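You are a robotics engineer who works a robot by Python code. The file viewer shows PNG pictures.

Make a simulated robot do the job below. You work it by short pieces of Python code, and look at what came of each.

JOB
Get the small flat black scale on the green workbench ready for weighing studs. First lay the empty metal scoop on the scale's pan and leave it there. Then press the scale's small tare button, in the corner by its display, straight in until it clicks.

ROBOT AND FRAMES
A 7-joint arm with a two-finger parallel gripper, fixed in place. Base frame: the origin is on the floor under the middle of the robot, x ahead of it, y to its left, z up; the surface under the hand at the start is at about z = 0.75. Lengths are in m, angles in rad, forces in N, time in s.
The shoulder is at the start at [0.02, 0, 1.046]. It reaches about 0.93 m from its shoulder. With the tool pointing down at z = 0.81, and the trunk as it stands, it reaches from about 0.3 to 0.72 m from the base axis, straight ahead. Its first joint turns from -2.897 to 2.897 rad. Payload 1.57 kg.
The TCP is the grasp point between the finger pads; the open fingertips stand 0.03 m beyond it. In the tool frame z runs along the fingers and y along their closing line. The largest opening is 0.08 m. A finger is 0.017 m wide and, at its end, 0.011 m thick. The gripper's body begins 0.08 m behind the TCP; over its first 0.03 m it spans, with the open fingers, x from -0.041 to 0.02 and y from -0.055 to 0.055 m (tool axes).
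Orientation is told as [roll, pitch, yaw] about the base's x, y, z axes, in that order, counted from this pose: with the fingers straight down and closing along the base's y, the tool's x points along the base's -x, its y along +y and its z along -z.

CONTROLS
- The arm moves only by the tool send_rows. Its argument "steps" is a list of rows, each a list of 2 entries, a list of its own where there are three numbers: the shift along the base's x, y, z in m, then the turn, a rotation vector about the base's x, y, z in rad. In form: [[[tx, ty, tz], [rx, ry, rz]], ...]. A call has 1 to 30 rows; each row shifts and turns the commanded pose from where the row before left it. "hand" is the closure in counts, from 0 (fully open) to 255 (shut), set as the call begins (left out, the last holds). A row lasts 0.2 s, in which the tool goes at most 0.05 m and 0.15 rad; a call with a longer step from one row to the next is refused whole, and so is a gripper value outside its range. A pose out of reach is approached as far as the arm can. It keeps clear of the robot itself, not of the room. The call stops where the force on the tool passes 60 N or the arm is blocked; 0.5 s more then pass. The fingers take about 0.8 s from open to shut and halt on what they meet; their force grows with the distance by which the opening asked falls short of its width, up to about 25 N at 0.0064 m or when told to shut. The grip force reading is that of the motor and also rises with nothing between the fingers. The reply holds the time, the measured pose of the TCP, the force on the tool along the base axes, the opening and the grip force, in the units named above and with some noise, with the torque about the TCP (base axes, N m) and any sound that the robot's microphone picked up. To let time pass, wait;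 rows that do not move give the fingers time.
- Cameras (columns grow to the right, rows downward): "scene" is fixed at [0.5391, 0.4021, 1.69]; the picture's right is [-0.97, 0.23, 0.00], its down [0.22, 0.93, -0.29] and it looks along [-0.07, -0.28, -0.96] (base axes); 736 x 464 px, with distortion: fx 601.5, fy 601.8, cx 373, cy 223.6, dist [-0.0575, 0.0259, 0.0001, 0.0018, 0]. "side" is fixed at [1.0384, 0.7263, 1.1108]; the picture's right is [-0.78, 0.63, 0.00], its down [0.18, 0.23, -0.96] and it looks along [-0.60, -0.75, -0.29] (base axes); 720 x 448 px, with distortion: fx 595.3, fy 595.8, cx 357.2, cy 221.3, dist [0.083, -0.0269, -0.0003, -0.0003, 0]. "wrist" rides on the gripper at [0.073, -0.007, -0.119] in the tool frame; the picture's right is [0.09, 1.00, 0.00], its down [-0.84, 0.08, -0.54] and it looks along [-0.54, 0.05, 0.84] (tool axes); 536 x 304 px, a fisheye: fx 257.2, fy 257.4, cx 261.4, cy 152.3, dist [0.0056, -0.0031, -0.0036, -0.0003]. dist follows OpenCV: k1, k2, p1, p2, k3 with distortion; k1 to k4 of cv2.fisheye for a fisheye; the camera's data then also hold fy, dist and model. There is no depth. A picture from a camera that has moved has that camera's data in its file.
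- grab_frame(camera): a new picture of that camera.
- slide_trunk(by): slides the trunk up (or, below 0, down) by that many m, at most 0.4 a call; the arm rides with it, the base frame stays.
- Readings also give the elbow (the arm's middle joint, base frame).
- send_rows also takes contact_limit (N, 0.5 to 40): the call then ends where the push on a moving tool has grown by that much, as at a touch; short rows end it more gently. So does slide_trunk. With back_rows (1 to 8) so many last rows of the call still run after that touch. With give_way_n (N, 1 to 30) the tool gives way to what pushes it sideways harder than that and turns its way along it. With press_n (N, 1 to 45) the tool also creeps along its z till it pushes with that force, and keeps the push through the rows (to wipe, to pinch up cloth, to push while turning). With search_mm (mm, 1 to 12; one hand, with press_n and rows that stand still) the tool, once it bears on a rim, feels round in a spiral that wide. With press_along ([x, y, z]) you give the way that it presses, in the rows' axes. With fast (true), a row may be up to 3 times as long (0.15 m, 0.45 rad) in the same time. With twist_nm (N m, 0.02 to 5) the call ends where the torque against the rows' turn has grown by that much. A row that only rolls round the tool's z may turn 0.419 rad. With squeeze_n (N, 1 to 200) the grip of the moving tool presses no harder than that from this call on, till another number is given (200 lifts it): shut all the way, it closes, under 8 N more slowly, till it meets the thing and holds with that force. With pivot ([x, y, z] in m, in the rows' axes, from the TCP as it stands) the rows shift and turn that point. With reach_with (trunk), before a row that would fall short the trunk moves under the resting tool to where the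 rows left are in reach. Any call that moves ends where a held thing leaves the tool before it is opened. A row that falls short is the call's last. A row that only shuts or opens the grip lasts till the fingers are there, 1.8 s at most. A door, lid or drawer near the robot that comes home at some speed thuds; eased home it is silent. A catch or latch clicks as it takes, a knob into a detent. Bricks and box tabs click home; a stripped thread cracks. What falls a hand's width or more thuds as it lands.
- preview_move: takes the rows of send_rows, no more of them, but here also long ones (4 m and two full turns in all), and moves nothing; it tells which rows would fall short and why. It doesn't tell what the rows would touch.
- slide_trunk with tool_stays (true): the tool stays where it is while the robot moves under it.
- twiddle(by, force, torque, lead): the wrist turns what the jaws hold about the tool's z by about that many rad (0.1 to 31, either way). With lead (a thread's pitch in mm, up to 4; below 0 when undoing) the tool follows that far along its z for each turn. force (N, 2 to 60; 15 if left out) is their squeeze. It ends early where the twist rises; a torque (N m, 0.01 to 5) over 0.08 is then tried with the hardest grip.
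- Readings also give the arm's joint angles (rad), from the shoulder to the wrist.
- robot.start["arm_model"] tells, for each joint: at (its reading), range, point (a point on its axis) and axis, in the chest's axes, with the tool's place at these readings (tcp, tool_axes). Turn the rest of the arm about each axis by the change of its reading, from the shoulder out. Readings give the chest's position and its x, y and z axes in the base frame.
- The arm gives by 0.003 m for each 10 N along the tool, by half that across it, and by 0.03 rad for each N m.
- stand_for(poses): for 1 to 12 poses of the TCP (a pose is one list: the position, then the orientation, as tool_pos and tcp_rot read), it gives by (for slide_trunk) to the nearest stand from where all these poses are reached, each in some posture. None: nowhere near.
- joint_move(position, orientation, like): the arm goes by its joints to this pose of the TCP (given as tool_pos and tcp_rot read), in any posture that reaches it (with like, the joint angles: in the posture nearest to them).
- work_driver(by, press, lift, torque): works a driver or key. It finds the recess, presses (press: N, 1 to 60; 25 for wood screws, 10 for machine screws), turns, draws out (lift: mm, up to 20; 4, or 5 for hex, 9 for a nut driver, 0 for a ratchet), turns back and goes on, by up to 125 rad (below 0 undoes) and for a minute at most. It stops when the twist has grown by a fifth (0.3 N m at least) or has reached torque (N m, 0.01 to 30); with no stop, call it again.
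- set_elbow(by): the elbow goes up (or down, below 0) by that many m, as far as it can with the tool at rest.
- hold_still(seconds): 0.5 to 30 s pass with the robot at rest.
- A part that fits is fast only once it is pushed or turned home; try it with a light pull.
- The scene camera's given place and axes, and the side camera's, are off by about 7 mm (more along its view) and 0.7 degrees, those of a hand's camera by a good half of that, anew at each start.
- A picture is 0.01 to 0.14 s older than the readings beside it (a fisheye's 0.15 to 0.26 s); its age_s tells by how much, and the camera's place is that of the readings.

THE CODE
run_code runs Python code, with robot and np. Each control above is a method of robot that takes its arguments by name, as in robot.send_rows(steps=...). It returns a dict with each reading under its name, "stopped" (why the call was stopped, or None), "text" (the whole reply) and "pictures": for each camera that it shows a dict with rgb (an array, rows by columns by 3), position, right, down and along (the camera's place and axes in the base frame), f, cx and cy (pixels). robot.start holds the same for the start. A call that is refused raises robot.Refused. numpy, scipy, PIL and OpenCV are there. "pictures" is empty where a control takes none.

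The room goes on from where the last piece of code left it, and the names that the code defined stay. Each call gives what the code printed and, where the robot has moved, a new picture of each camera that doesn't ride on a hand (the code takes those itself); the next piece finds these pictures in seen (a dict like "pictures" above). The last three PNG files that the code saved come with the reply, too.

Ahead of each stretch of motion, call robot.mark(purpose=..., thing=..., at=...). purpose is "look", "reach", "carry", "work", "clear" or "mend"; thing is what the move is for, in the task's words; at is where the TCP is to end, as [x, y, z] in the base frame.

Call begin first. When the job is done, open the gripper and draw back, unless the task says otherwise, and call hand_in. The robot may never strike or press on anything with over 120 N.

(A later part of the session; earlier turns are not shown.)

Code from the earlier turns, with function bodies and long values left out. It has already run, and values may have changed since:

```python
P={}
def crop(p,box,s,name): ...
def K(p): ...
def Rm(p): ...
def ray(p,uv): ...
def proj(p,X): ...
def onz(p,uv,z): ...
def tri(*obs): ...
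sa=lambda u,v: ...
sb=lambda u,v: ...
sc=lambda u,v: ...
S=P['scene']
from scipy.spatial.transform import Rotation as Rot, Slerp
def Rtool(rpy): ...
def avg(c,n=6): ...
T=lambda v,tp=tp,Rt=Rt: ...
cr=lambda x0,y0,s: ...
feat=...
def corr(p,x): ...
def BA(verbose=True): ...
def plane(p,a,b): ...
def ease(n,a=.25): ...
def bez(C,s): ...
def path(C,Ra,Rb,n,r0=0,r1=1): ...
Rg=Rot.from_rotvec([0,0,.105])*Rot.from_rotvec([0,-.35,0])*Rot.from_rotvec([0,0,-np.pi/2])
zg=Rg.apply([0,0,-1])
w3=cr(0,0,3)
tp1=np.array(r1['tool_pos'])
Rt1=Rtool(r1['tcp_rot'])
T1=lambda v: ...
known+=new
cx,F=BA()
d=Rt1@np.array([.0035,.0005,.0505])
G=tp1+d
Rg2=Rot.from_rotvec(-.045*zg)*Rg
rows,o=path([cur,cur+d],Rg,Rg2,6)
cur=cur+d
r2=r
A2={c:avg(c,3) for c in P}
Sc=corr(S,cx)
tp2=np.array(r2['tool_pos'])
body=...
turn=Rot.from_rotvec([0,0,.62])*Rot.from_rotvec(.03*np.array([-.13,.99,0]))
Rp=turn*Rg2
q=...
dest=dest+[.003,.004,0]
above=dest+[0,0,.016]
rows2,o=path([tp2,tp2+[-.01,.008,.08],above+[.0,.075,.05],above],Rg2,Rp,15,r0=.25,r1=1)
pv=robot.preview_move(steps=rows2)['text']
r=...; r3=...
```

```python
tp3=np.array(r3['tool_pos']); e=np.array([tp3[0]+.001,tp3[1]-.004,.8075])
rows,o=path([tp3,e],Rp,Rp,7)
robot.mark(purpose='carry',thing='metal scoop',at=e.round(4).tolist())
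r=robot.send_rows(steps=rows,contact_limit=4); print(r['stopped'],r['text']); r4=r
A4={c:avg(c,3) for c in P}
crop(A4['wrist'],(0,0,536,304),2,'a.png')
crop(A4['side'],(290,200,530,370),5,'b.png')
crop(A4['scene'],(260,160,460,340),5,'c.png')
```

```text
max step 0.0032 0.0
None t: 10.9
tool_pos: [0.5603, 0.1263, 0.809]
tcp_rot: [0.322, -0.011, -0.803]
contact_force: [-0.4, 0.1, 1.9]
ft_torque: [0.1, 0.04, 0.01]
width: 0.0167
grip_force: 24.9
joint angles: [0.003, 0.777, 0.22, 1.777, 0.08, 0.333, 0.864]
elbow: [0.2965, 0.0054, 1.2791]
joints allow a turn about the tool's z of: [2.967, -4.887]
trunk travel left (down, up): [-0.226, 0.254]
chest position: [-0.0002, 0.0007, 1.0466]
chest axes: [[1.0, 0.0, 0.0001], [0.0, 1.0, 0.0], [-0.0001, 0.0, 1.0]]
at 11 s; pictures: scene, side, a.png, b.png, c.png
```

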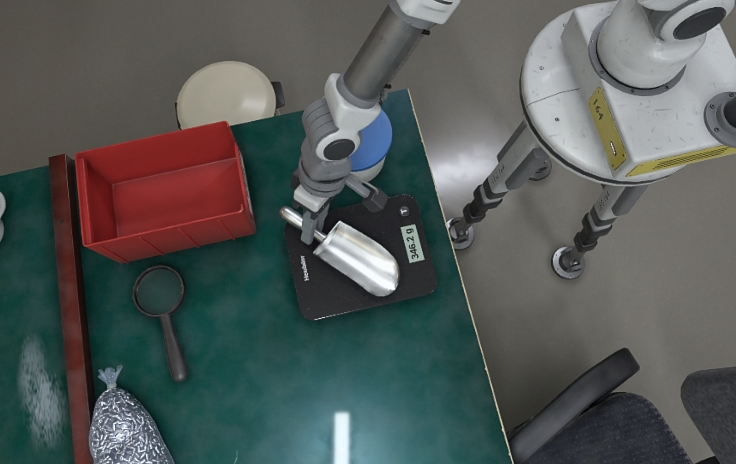

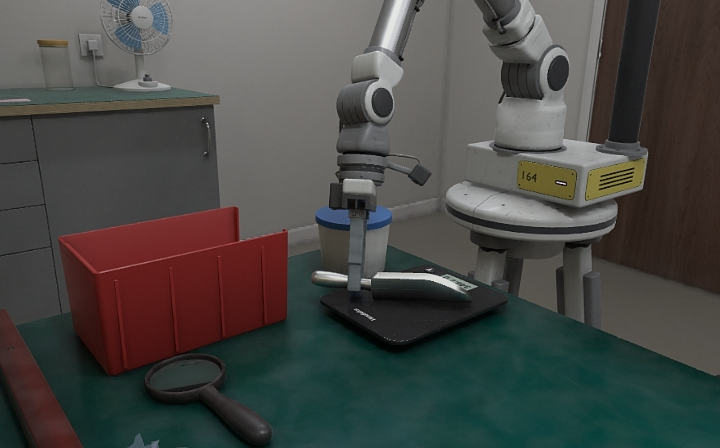

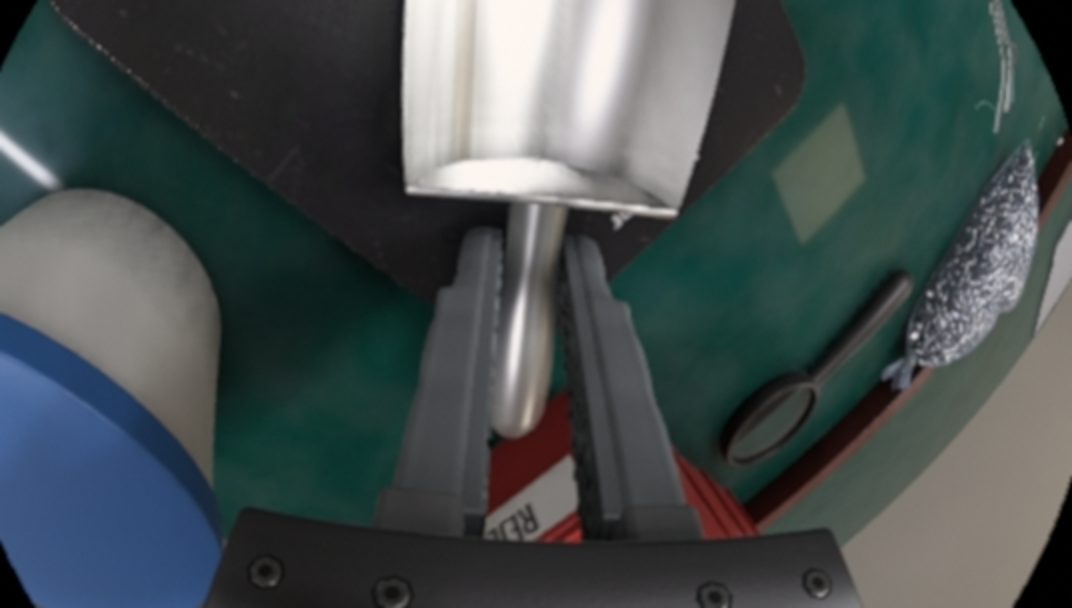

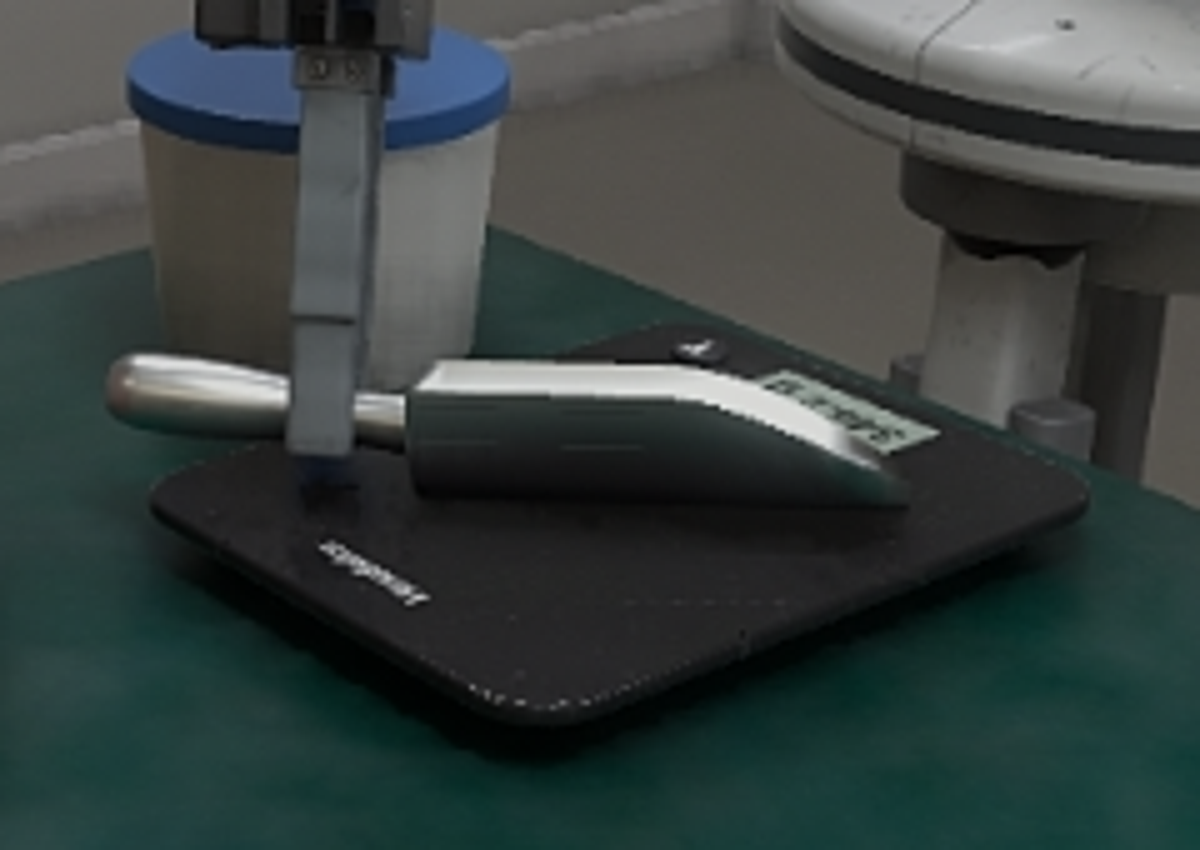

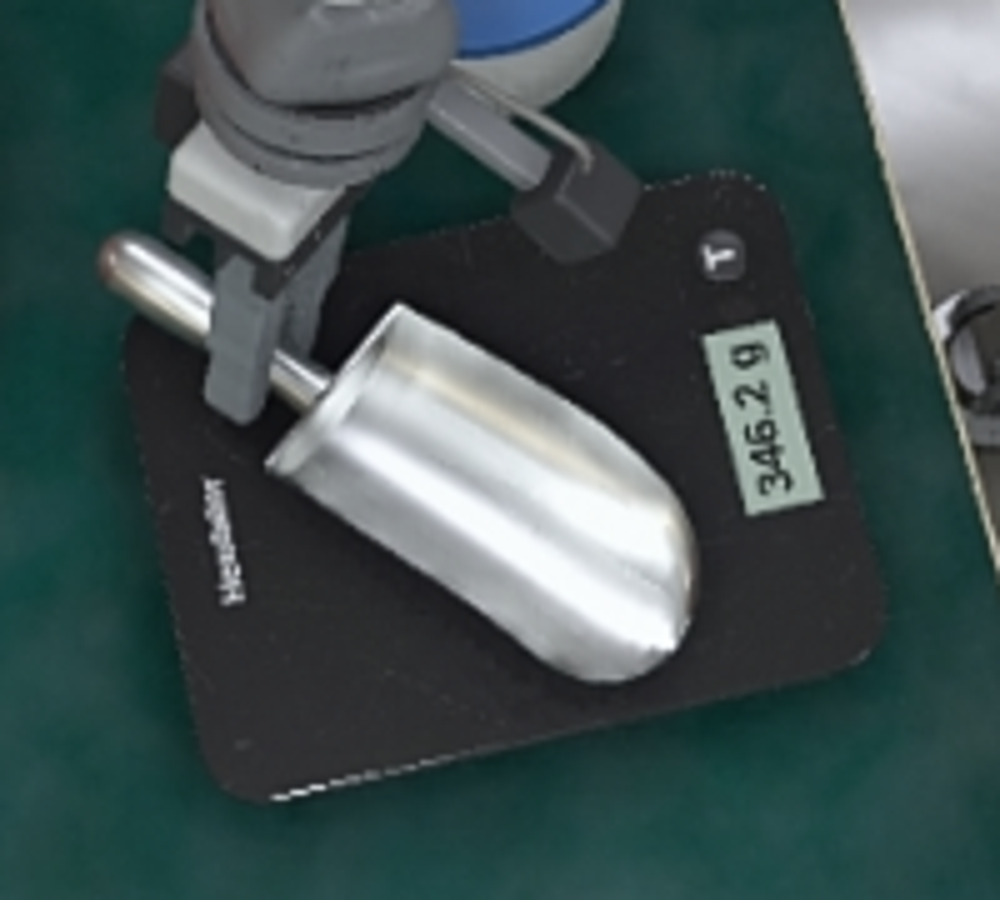

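```python
tp4=np.array(r4['tool_pos']); zp=Rp.apply([0,0,-1]); up=tp4-zp*.05
rowsA,o=path([tp4,up],Rp,Rp,4)
Z=[[0,0,0],[0,0,0]]
Rb=Rot.from_euler('xyz',[0,0,-.8]); B=F['T'].copy(); pre=B+[0,0,.03+.017]
rowsB,o=path([up,up+[-.04,0,.02],pre+[0,0,.06],pre],Rp,Rb,9)
pv=robot.preview_move(steps=rowsA+rowsB+[[[0,0,-.022],[0,0,0]]])['text']; print(pv)
if 'every row' in pv:
    robot.mark(purpose='clear',thing='metal scoop',at=up.round(4).tolist())
    r=robot.send_rows(steps=[Z,Z,Z]+rowsA,hand=143); print(r['text'])
    if r['width']>.03 and np.linalg.norm(r['contact_force'])<2:
        robot.mark(purpose='reach',thing='tare button',at=pre.round(4).tolist())
        up=np.array(r['tool_pos']); rowsB,o=path([up,up+[-.04,0,.02],pre+[0,0,.06],pre],Rp,Rb,9)
        r=robot.send_rows(steps=rowsB,hand=255); print(r['text']); r5=r
    A5={c:avg(c,4) for c in P}
    crop(A5['wrist'],(0,0,536,304),3,'a.png')
    crop(A5['side'],(290,200,530,370),5,'b.png')
    crop(A5['scene'],(260,160,460,340),5,'c.png')
```

```text
max step 0.0146 0.0
max step 0.0221 0.043
every row is in reach
t: 12.9
tool_pos: [0.5467, 0.1171, 0.855]
tcp_rot: [0.322, -0.011, -0.803]
contact_force: [0.3, 0.4, -0.3]
ft_torque: [0.03, -0.02, -0.01]
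width: 0.0351
grip_force: 0.0
joint angles: [0.054, 0.654, 0.258, 1.838, 0.059, 0.4, 0.883]
elbow: [0.265, -0.006, 1.3155]
joints allow a turn about the tool's z of: [2.967, -4.887]
trunk travel left (down, up): [-0.226, 0.254]
chest position: [-0.0001, 0.0007, 1.0466]
chest axes: [[1.0, 0.0, 0.0], [0.0, 1.0, 0.0001], [0.0, -0.0001, 1.0]]
max step 0.0218 0.043
t: 15.1
tool_pos: [0.4124, 0.1261, 0.8149]
tcp_rot: [-0.001, 0.001, -0.802]
contact_force: [0.5, 0.7, 0.0]
ft_torque: [-0.02, 0.01, 0.0]
width: 0.0001
grip_force: 19.9
joint angles: [-0.264, 0.588, 0.052, 2.08, -0.061, 0.476, 1.164]
elbow: [0.24, 0.0602, 1.3286]
joints allow a turn about the tool's z of: [2.793, -5.061]
trunk travel left (down, up): [-0.226, 0.254]
chest position: [-0.0001, 0.0008, 1.0465]
chest axes: [[1.0, 0.0, -0.0001], [0.0, 1.0, -0.0001], [0.0001, 0.0001, 1.0]]
at 15 s; pictures: scene, side, a.png, b.png, c.png
```

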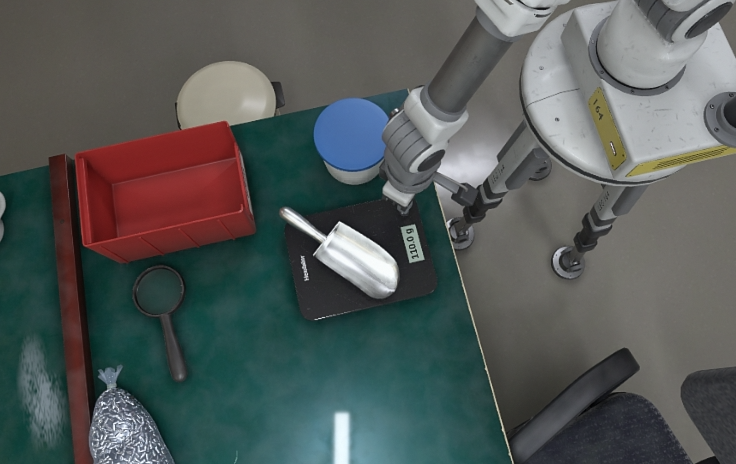

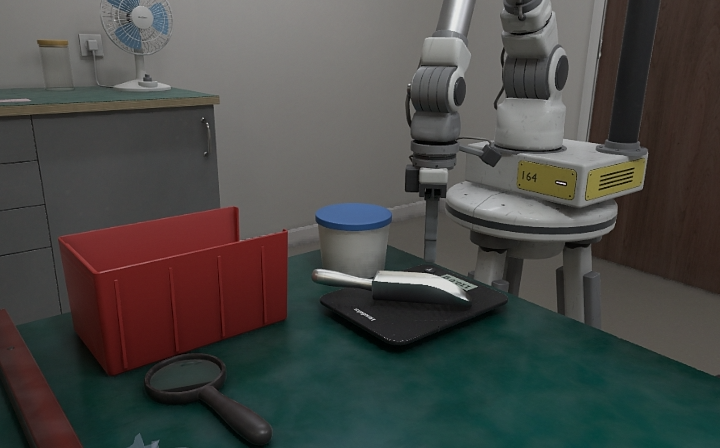

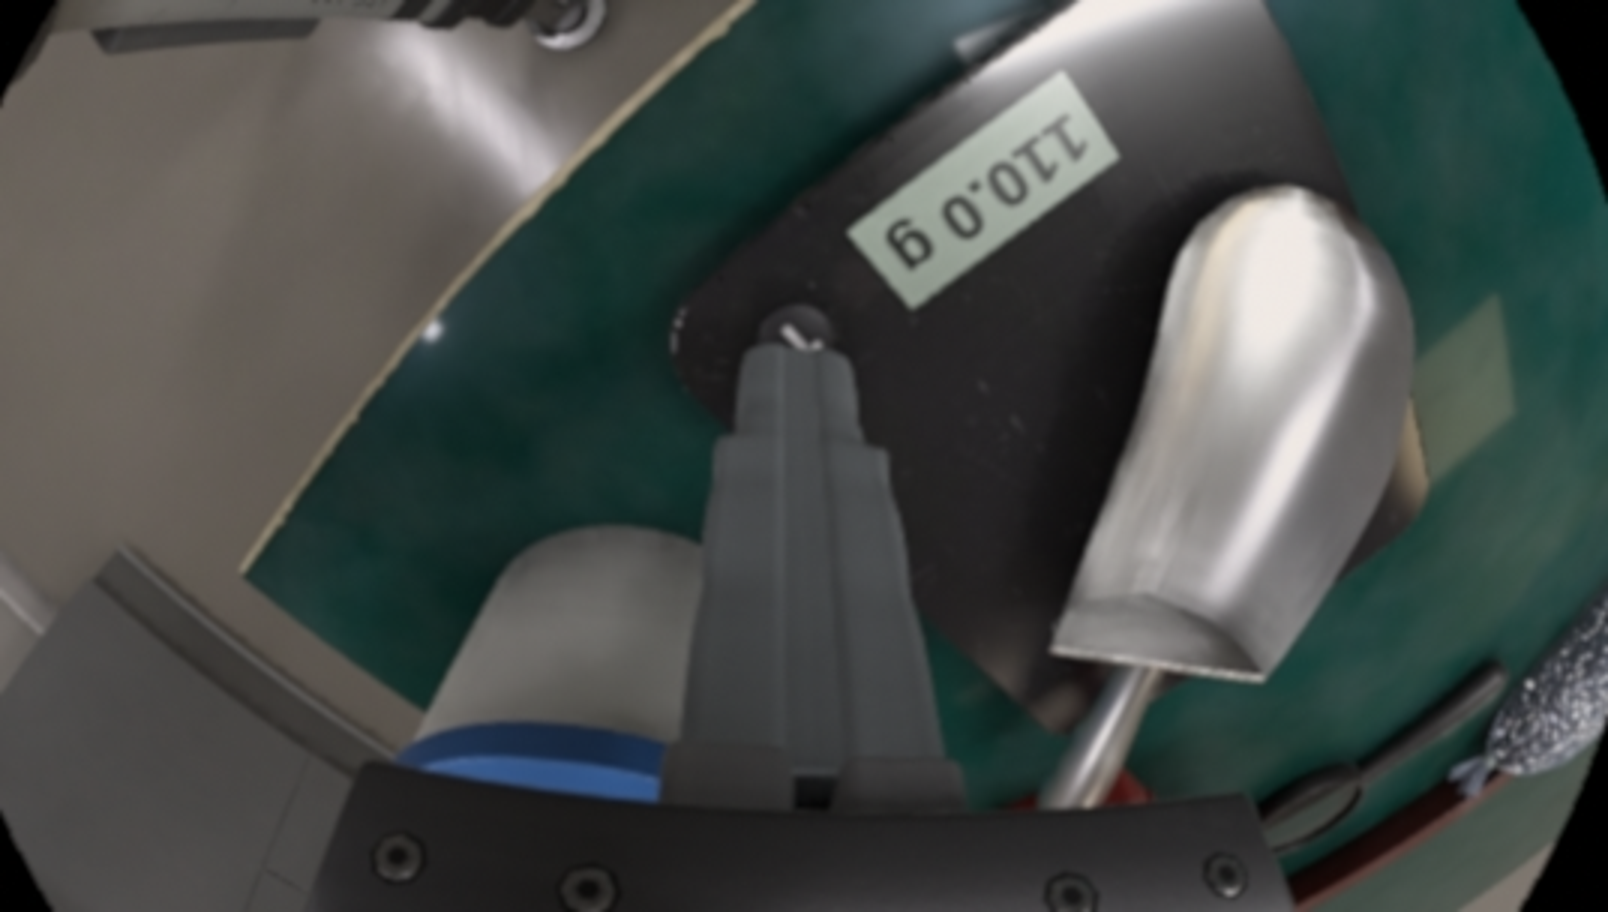

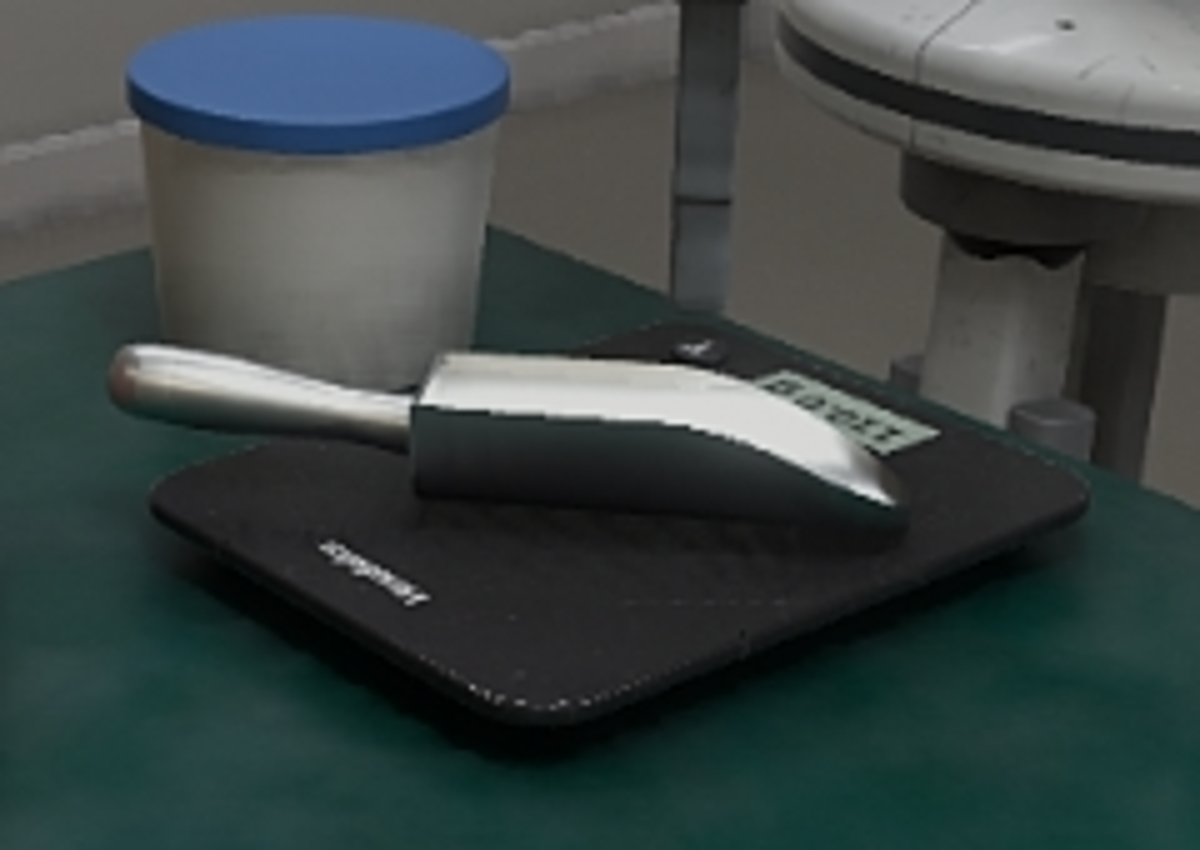

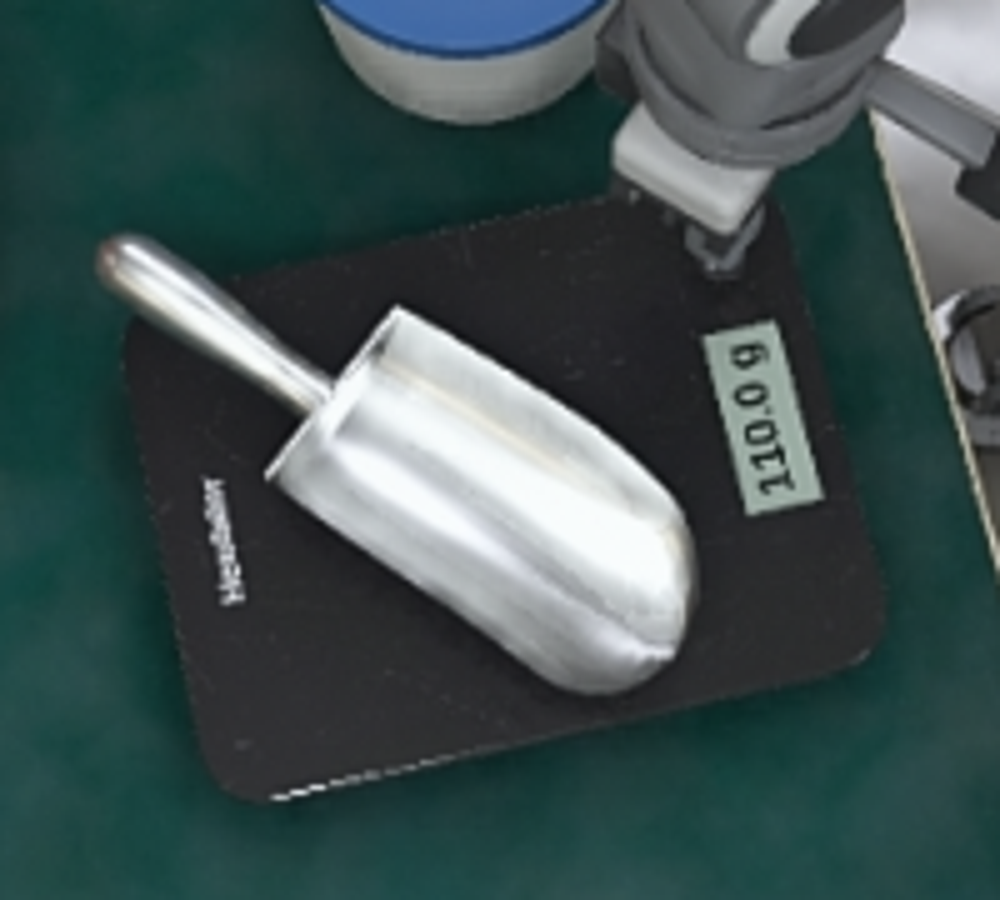

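```python
W5=A5['wrist']; tp5=np.array(r5['tool_pos']); Rt5=Rtool(r5['tcp_rot'])
for k,uv in dict(d1=(914,311),d2=(846,234),d3=(1063,70),d4=(1121,156),T=(798,340)).items():
    print(k,np.round(w3(*uv),1),proj(corr(W5,cx),F[k]).round(1)); feat[k].append((W5,w3(*uv),1))
known.append((A5['side'],cr(290,200,5)(697,314),tp5+Rt5@[0,.011,.03],.7))
cx,F=BA(False); print(F['T'].round(4),F['d1'].round(4),(F['T']-tp5).round(4)); print(r5.keys())
```

```text
d1 [304.3 103.3] [[303.2 106.2]]
d2 [281.7  77.7] [[281.4  81.6]]
d3 [354.  23.] [[356.5  24.4]]
d4 [373.3  51.7] [[376.2  53. ]]
T [265.7 113. ] [[264.3 117.7]]
rms 0.6828534293395272 max 2.4410091967846483
[[ 0.0029  0.0011 -0.0103 -0.0005  0.0074 -0.0044]
 [-0.0003 -0.0023 -0.0014 -0.0035  0.0015 -0.0103]
 [-0.0038 -0.0027  0.0021  0.0049  0.0054  0.0006]]
[0.4126 0.1269 0.7688] [0.4244 0.152  0.7668] [ 0.0002  0.0008 -0.0461]
dict_keys(['stopped', 'text', 't', 'tool_pos', 'tcp_rot', 'contact_force', 'ft_torque', 'width', 'grip_force', 'joint angles', 'elbow', "joints allow a turn about the tool's z of", 'trunk travel left (down, up)', 'chest position', 'chest axes', 'pictures'])
at 15 s; pictures: none, as the robot has not moved
```

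```python
dz=[.004,.004,.004,.0025,.0015,.001,.001,.001,.001,.001]
rows=[[[0,0,-a],[0,0,0]] for a in dz]
robot.mark(purpose='work',thing='tare button',at=(tp5-[0,0,sum(dz)]).round(4).tolist())
r=robot.send_rows(steps=rows,contact_limit=6); print(r['stopped'],r['text']); r6=r
if 'click' in r['text'].lower():
    tp6=np.array(r['tool_pos']); e=tp6+[0,0,.12]
    robot.mark(purpose='clear',thing='tare button',at=e.round(4).tolist())
    r=robot.send_rows(steps=[[[0,0,a],[0,0,0]] for a in (.008,.014)])
    print(r['text'])
A6={c:avg(c,3) for c in P}
crop(A6['wrist'],(0,0,536,304),2,'a.png')
crop(A6['scene'],(260,160,460,340),5,'c.png')
```

```text
stopped in row 10: the force on the tool changed by as much as was asked; the commanded pose now lies on the row's line, as far along as the tool got t: 17.9
tool_pos: [0.4161, 0.1258, 0.7972]
tcp_rot: [0.001, 0.001, -0.802]
contact_force: [-0.2, -0.8, 1.8]
ft_torque: [0.03, -0.01, -0.02]
width: 0.0001
grip_force: 20.2
joint angles: [-0.267, 0.628, 0.047, 2.075, -0.063, 0.44, 1.162]
elbow: [0.2497, 0.0648, 1.32]
joints allow a turn about the tool's z of: [2.793, -5.061]
trunk travel left (down, up): [-0.226, 0.254]
chest position: [-0.0002, 0.0007, 1.0465]
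chest axes: [[1.0, 0.0, 0.0001], [0.0, 1.0, 0.0], [-0.0001, 0.0, 1.0]]
heard: click
stopped in row 10: the force on the tool changed by as much as was asked; the commanded pose now lies on the row's line, as far along as the tool got
t: 18.6
tool_pos: [0.4152, 0.1252, 0.8213]
tcp_rot: [0.001, 0.001, -0.802]
contact_force: [-0.8, 0.7, -0.2]
ft_torque: [0.03, 0.01, 0.0]
width: 0.0001
grip_force: 19.3
joint angles: [-0.264, 0.576, 0.051, 2.079, -0.056, 0.489, 1.157]
elbow: [0.2357, 0.0607, 1.3312]
joints allow a turn about the tool's z of: [2.793, -5.061]
trunk travel left (down, up): [-0.226, 0.254]
chest position: [-0.0001, 0.0007, 1.0465]
chest axes: [[1.0, 0.0, 0.0], [0.0, 1.0, 0.0], [0.0, 0.0, 1.0]]
at 19 s; pictures: scene, side, a.png, c.png
```

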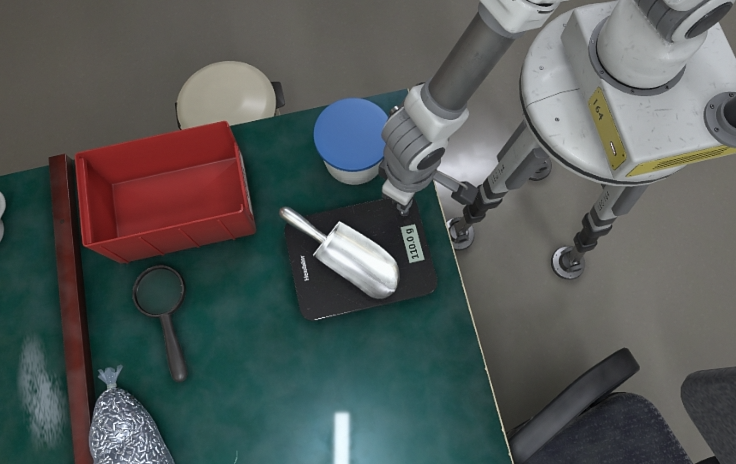

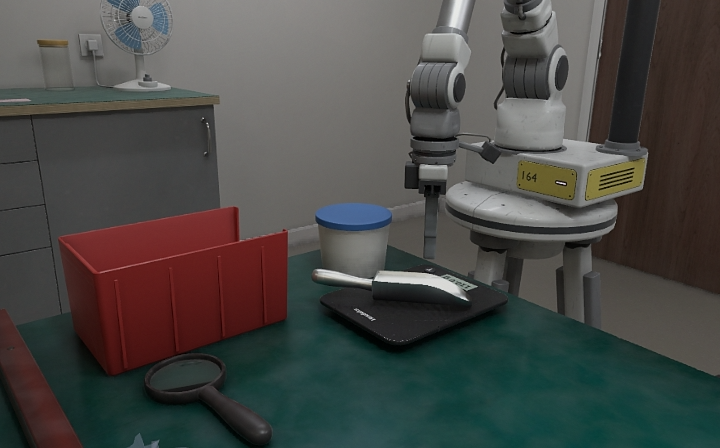

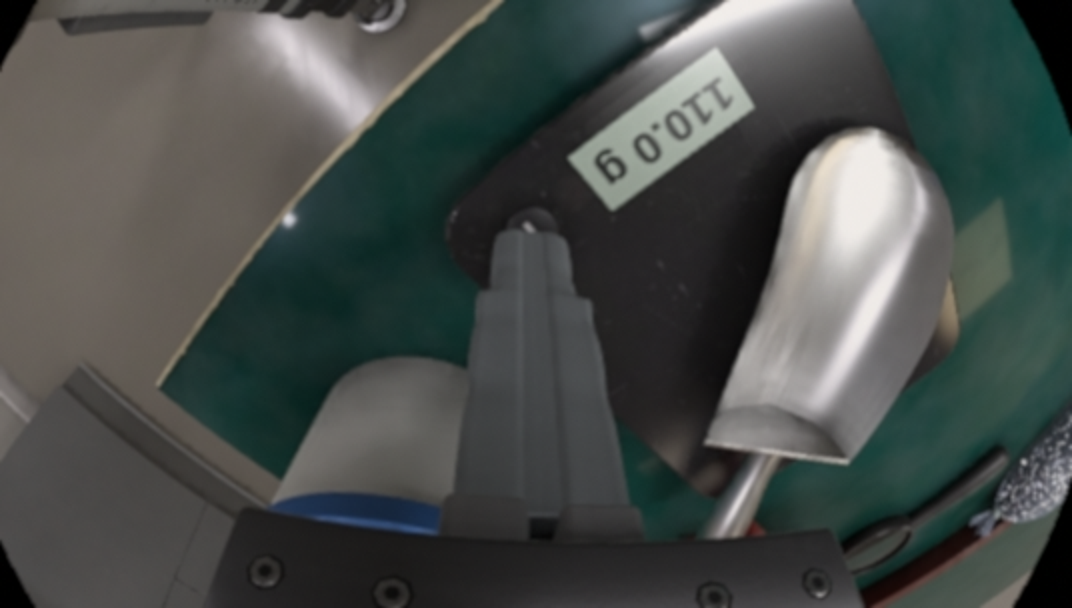

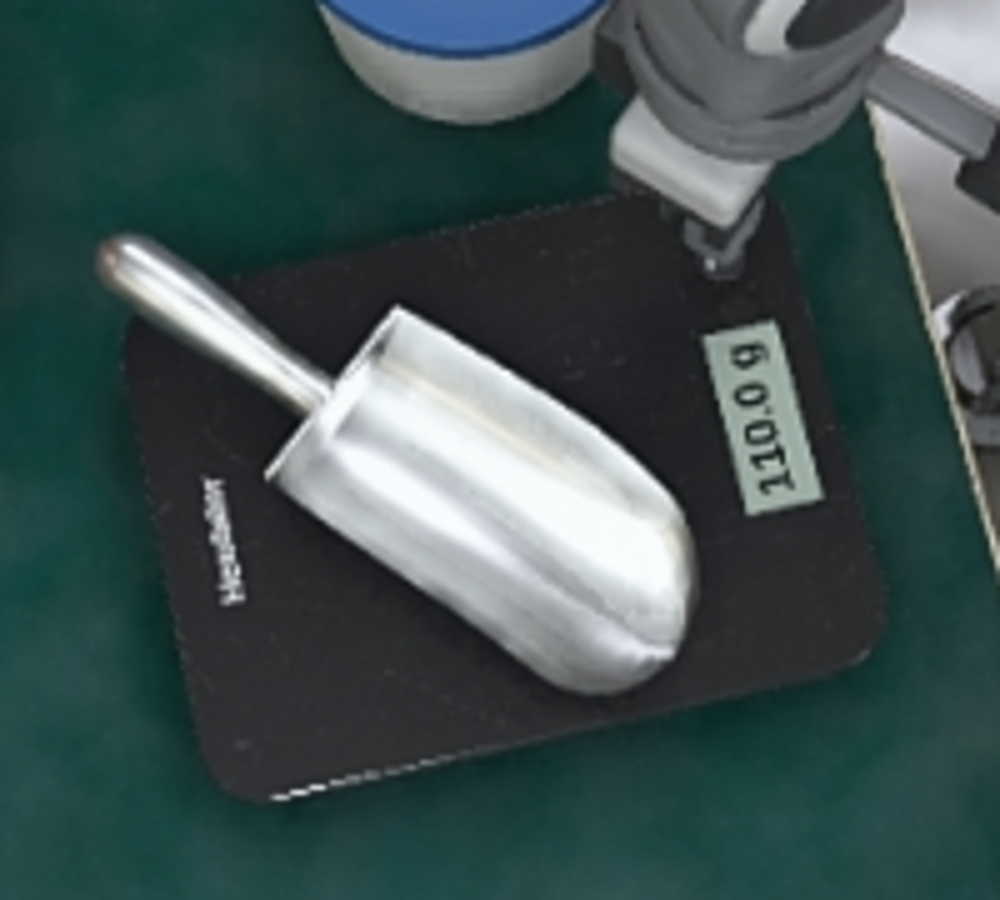

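```python
r=robot.hold_still(seconds=1.5); print(r['text']); r7=r
A7={c:avg(c,2) for c in P}
crop(A7['wrist'],(0,0,536,304),2,'a.png')
```

```text
t: 20.1
tool_pos: [0.4154, 0.1252, 0.821]
tcp_rot: [-0.001, 0.001, -0.802]
contact_force: [0.0, -0.7, 0.2]
mean force: [-0.15, 0.26, 0.07]
ft_torque: [-0.01, 0.03, 0.0]
width: 0.0001
grip_force: 19.3
joint angles: [-0.264, 0.578, 0.051, 2.077, -0.056, 0.489, 1.157]
elbow: [0.2357, 0.0607, 1.3312]
trunk travel left (down, up): [-0.226, 0.254]
chest position: [-0.0001, 0.0007, 1.0465]
chest axes: [[1.0, 0.0, 0.0], [0.0, 1.0, 0.0], [0.0, 0.0, 1.0]]
at 20 s; pictures: scene, side, a.png
```

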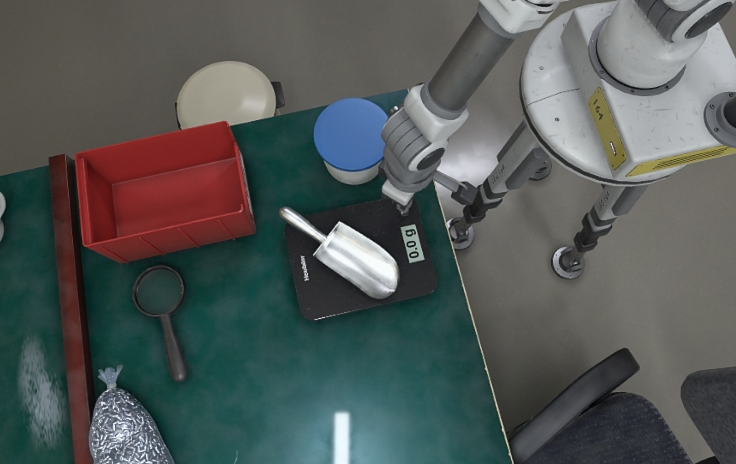

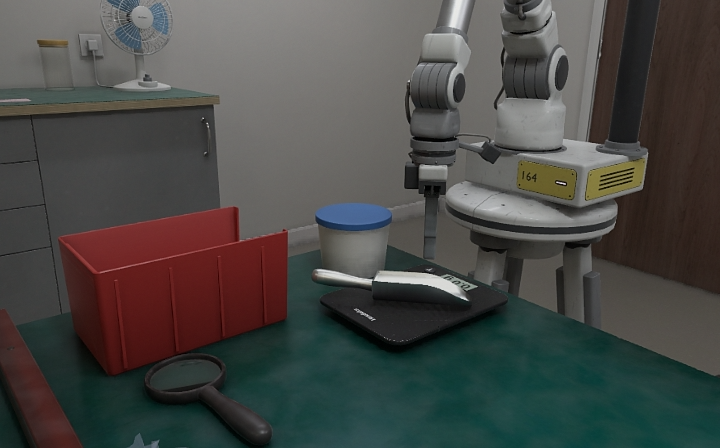

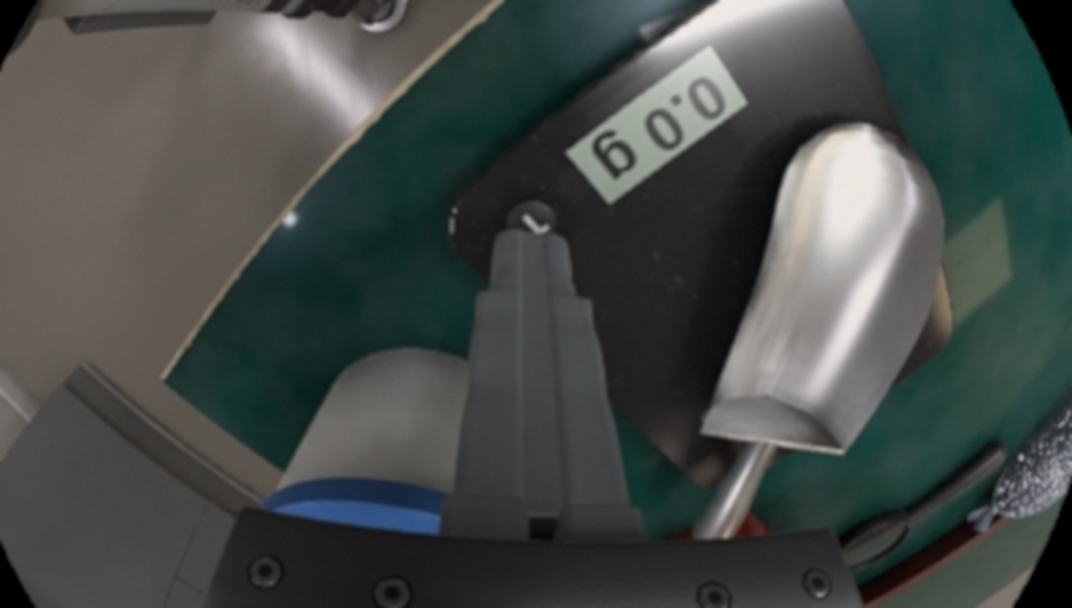

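```python
tp7=np.array(r7['tool_pos']); e=tp7+[0,0,.14]
rows,o=path([tp7,e],Rb,Rb,6)
robot.mark(purpose='clear',thing='tare button',at=e.round(4).tolist())
r=robot.send_rows(steps=rows,hand=0); print(r['text'])
A8={c:avg(c,2) for c in P}
crop(A8['scene'],(260,160,460,340),5,'c.png')
```

```text
max step 0.028 0.0
t: 21.8
tool_pos: [0.4151, 0.1256, 0.9605]
tcp_rot: [0.0, 0.0, -0.802]
contact_force: [-0.4, -0.3, 0.4]
ft_torque: [-0.01, 0.03, 0.0]
width: 0.0799
grip_force: 0.1
joint angles: [-0.255, 0.286, 0.061, 1.998, -0.021, 0.857, 1.131]
elbow: [0.151, 0.0356, 1.3811]
joints allow a turn about the tool's z of: [2.793, -5.061]
trunk travel left (down, up): [-0.226, 0.254]
chest position: [0.0, 0.0007, 1.0465]
chest axes: [[1.0, 0.0, -0.0001], [0.0, 1.0, 0.0], [0.0001, 0.0, 1.0]]
at 22 s; pictures: scene, side, c.png
```

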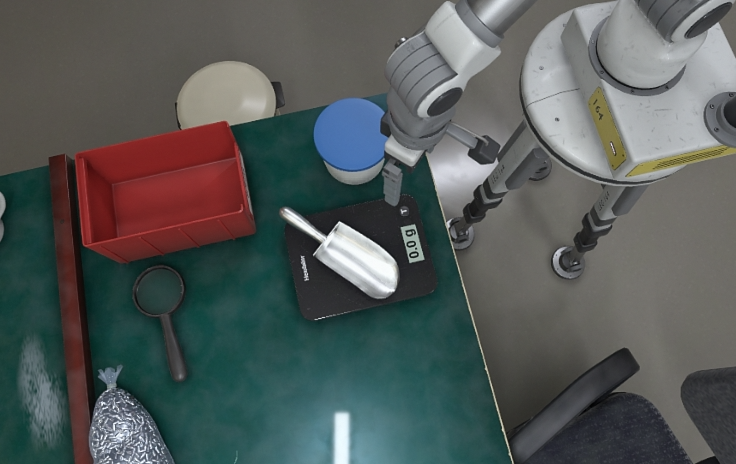

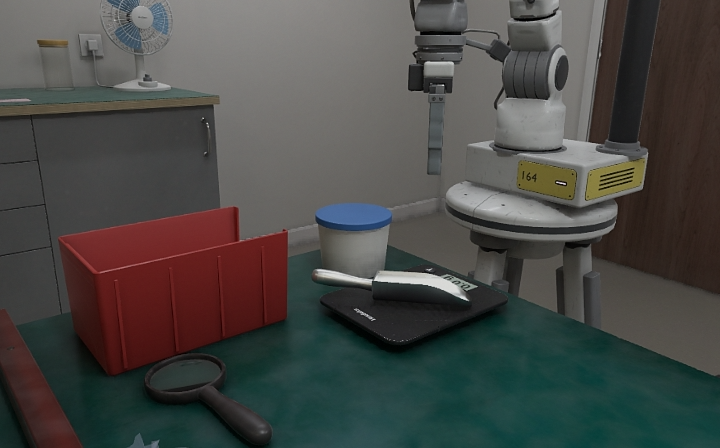

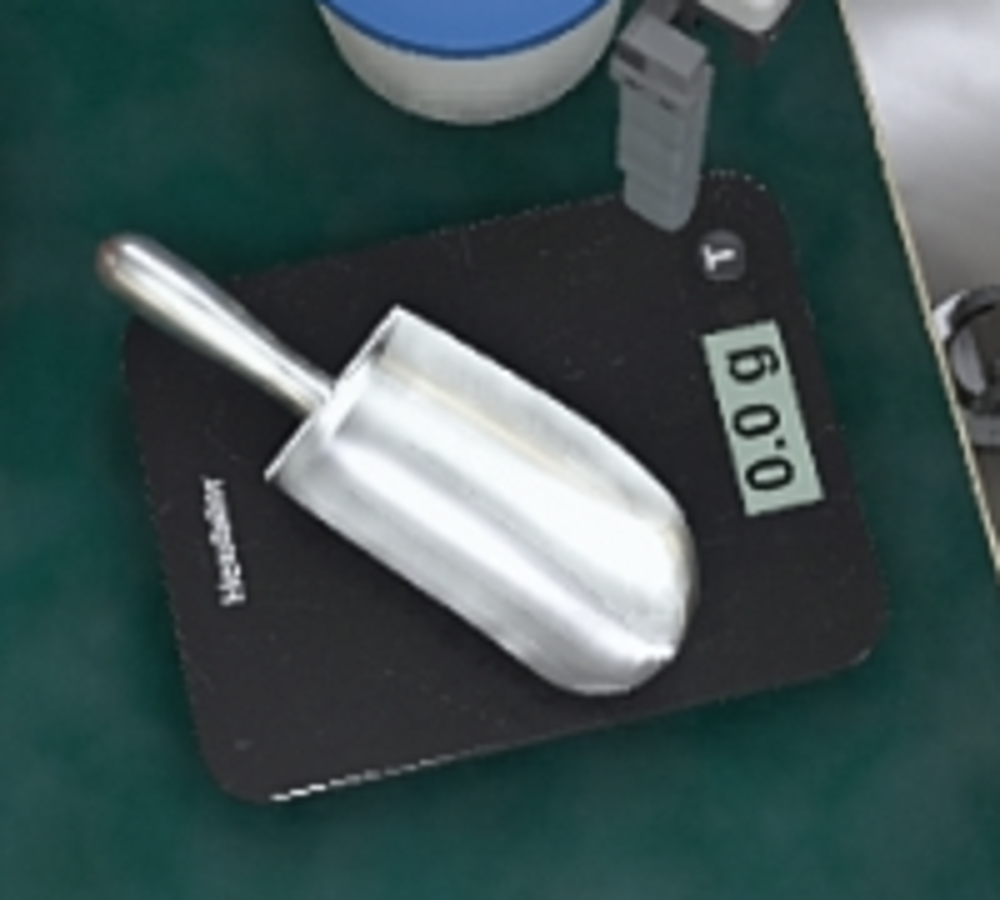

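Request:
hand_in()

```text
Handed in.
```

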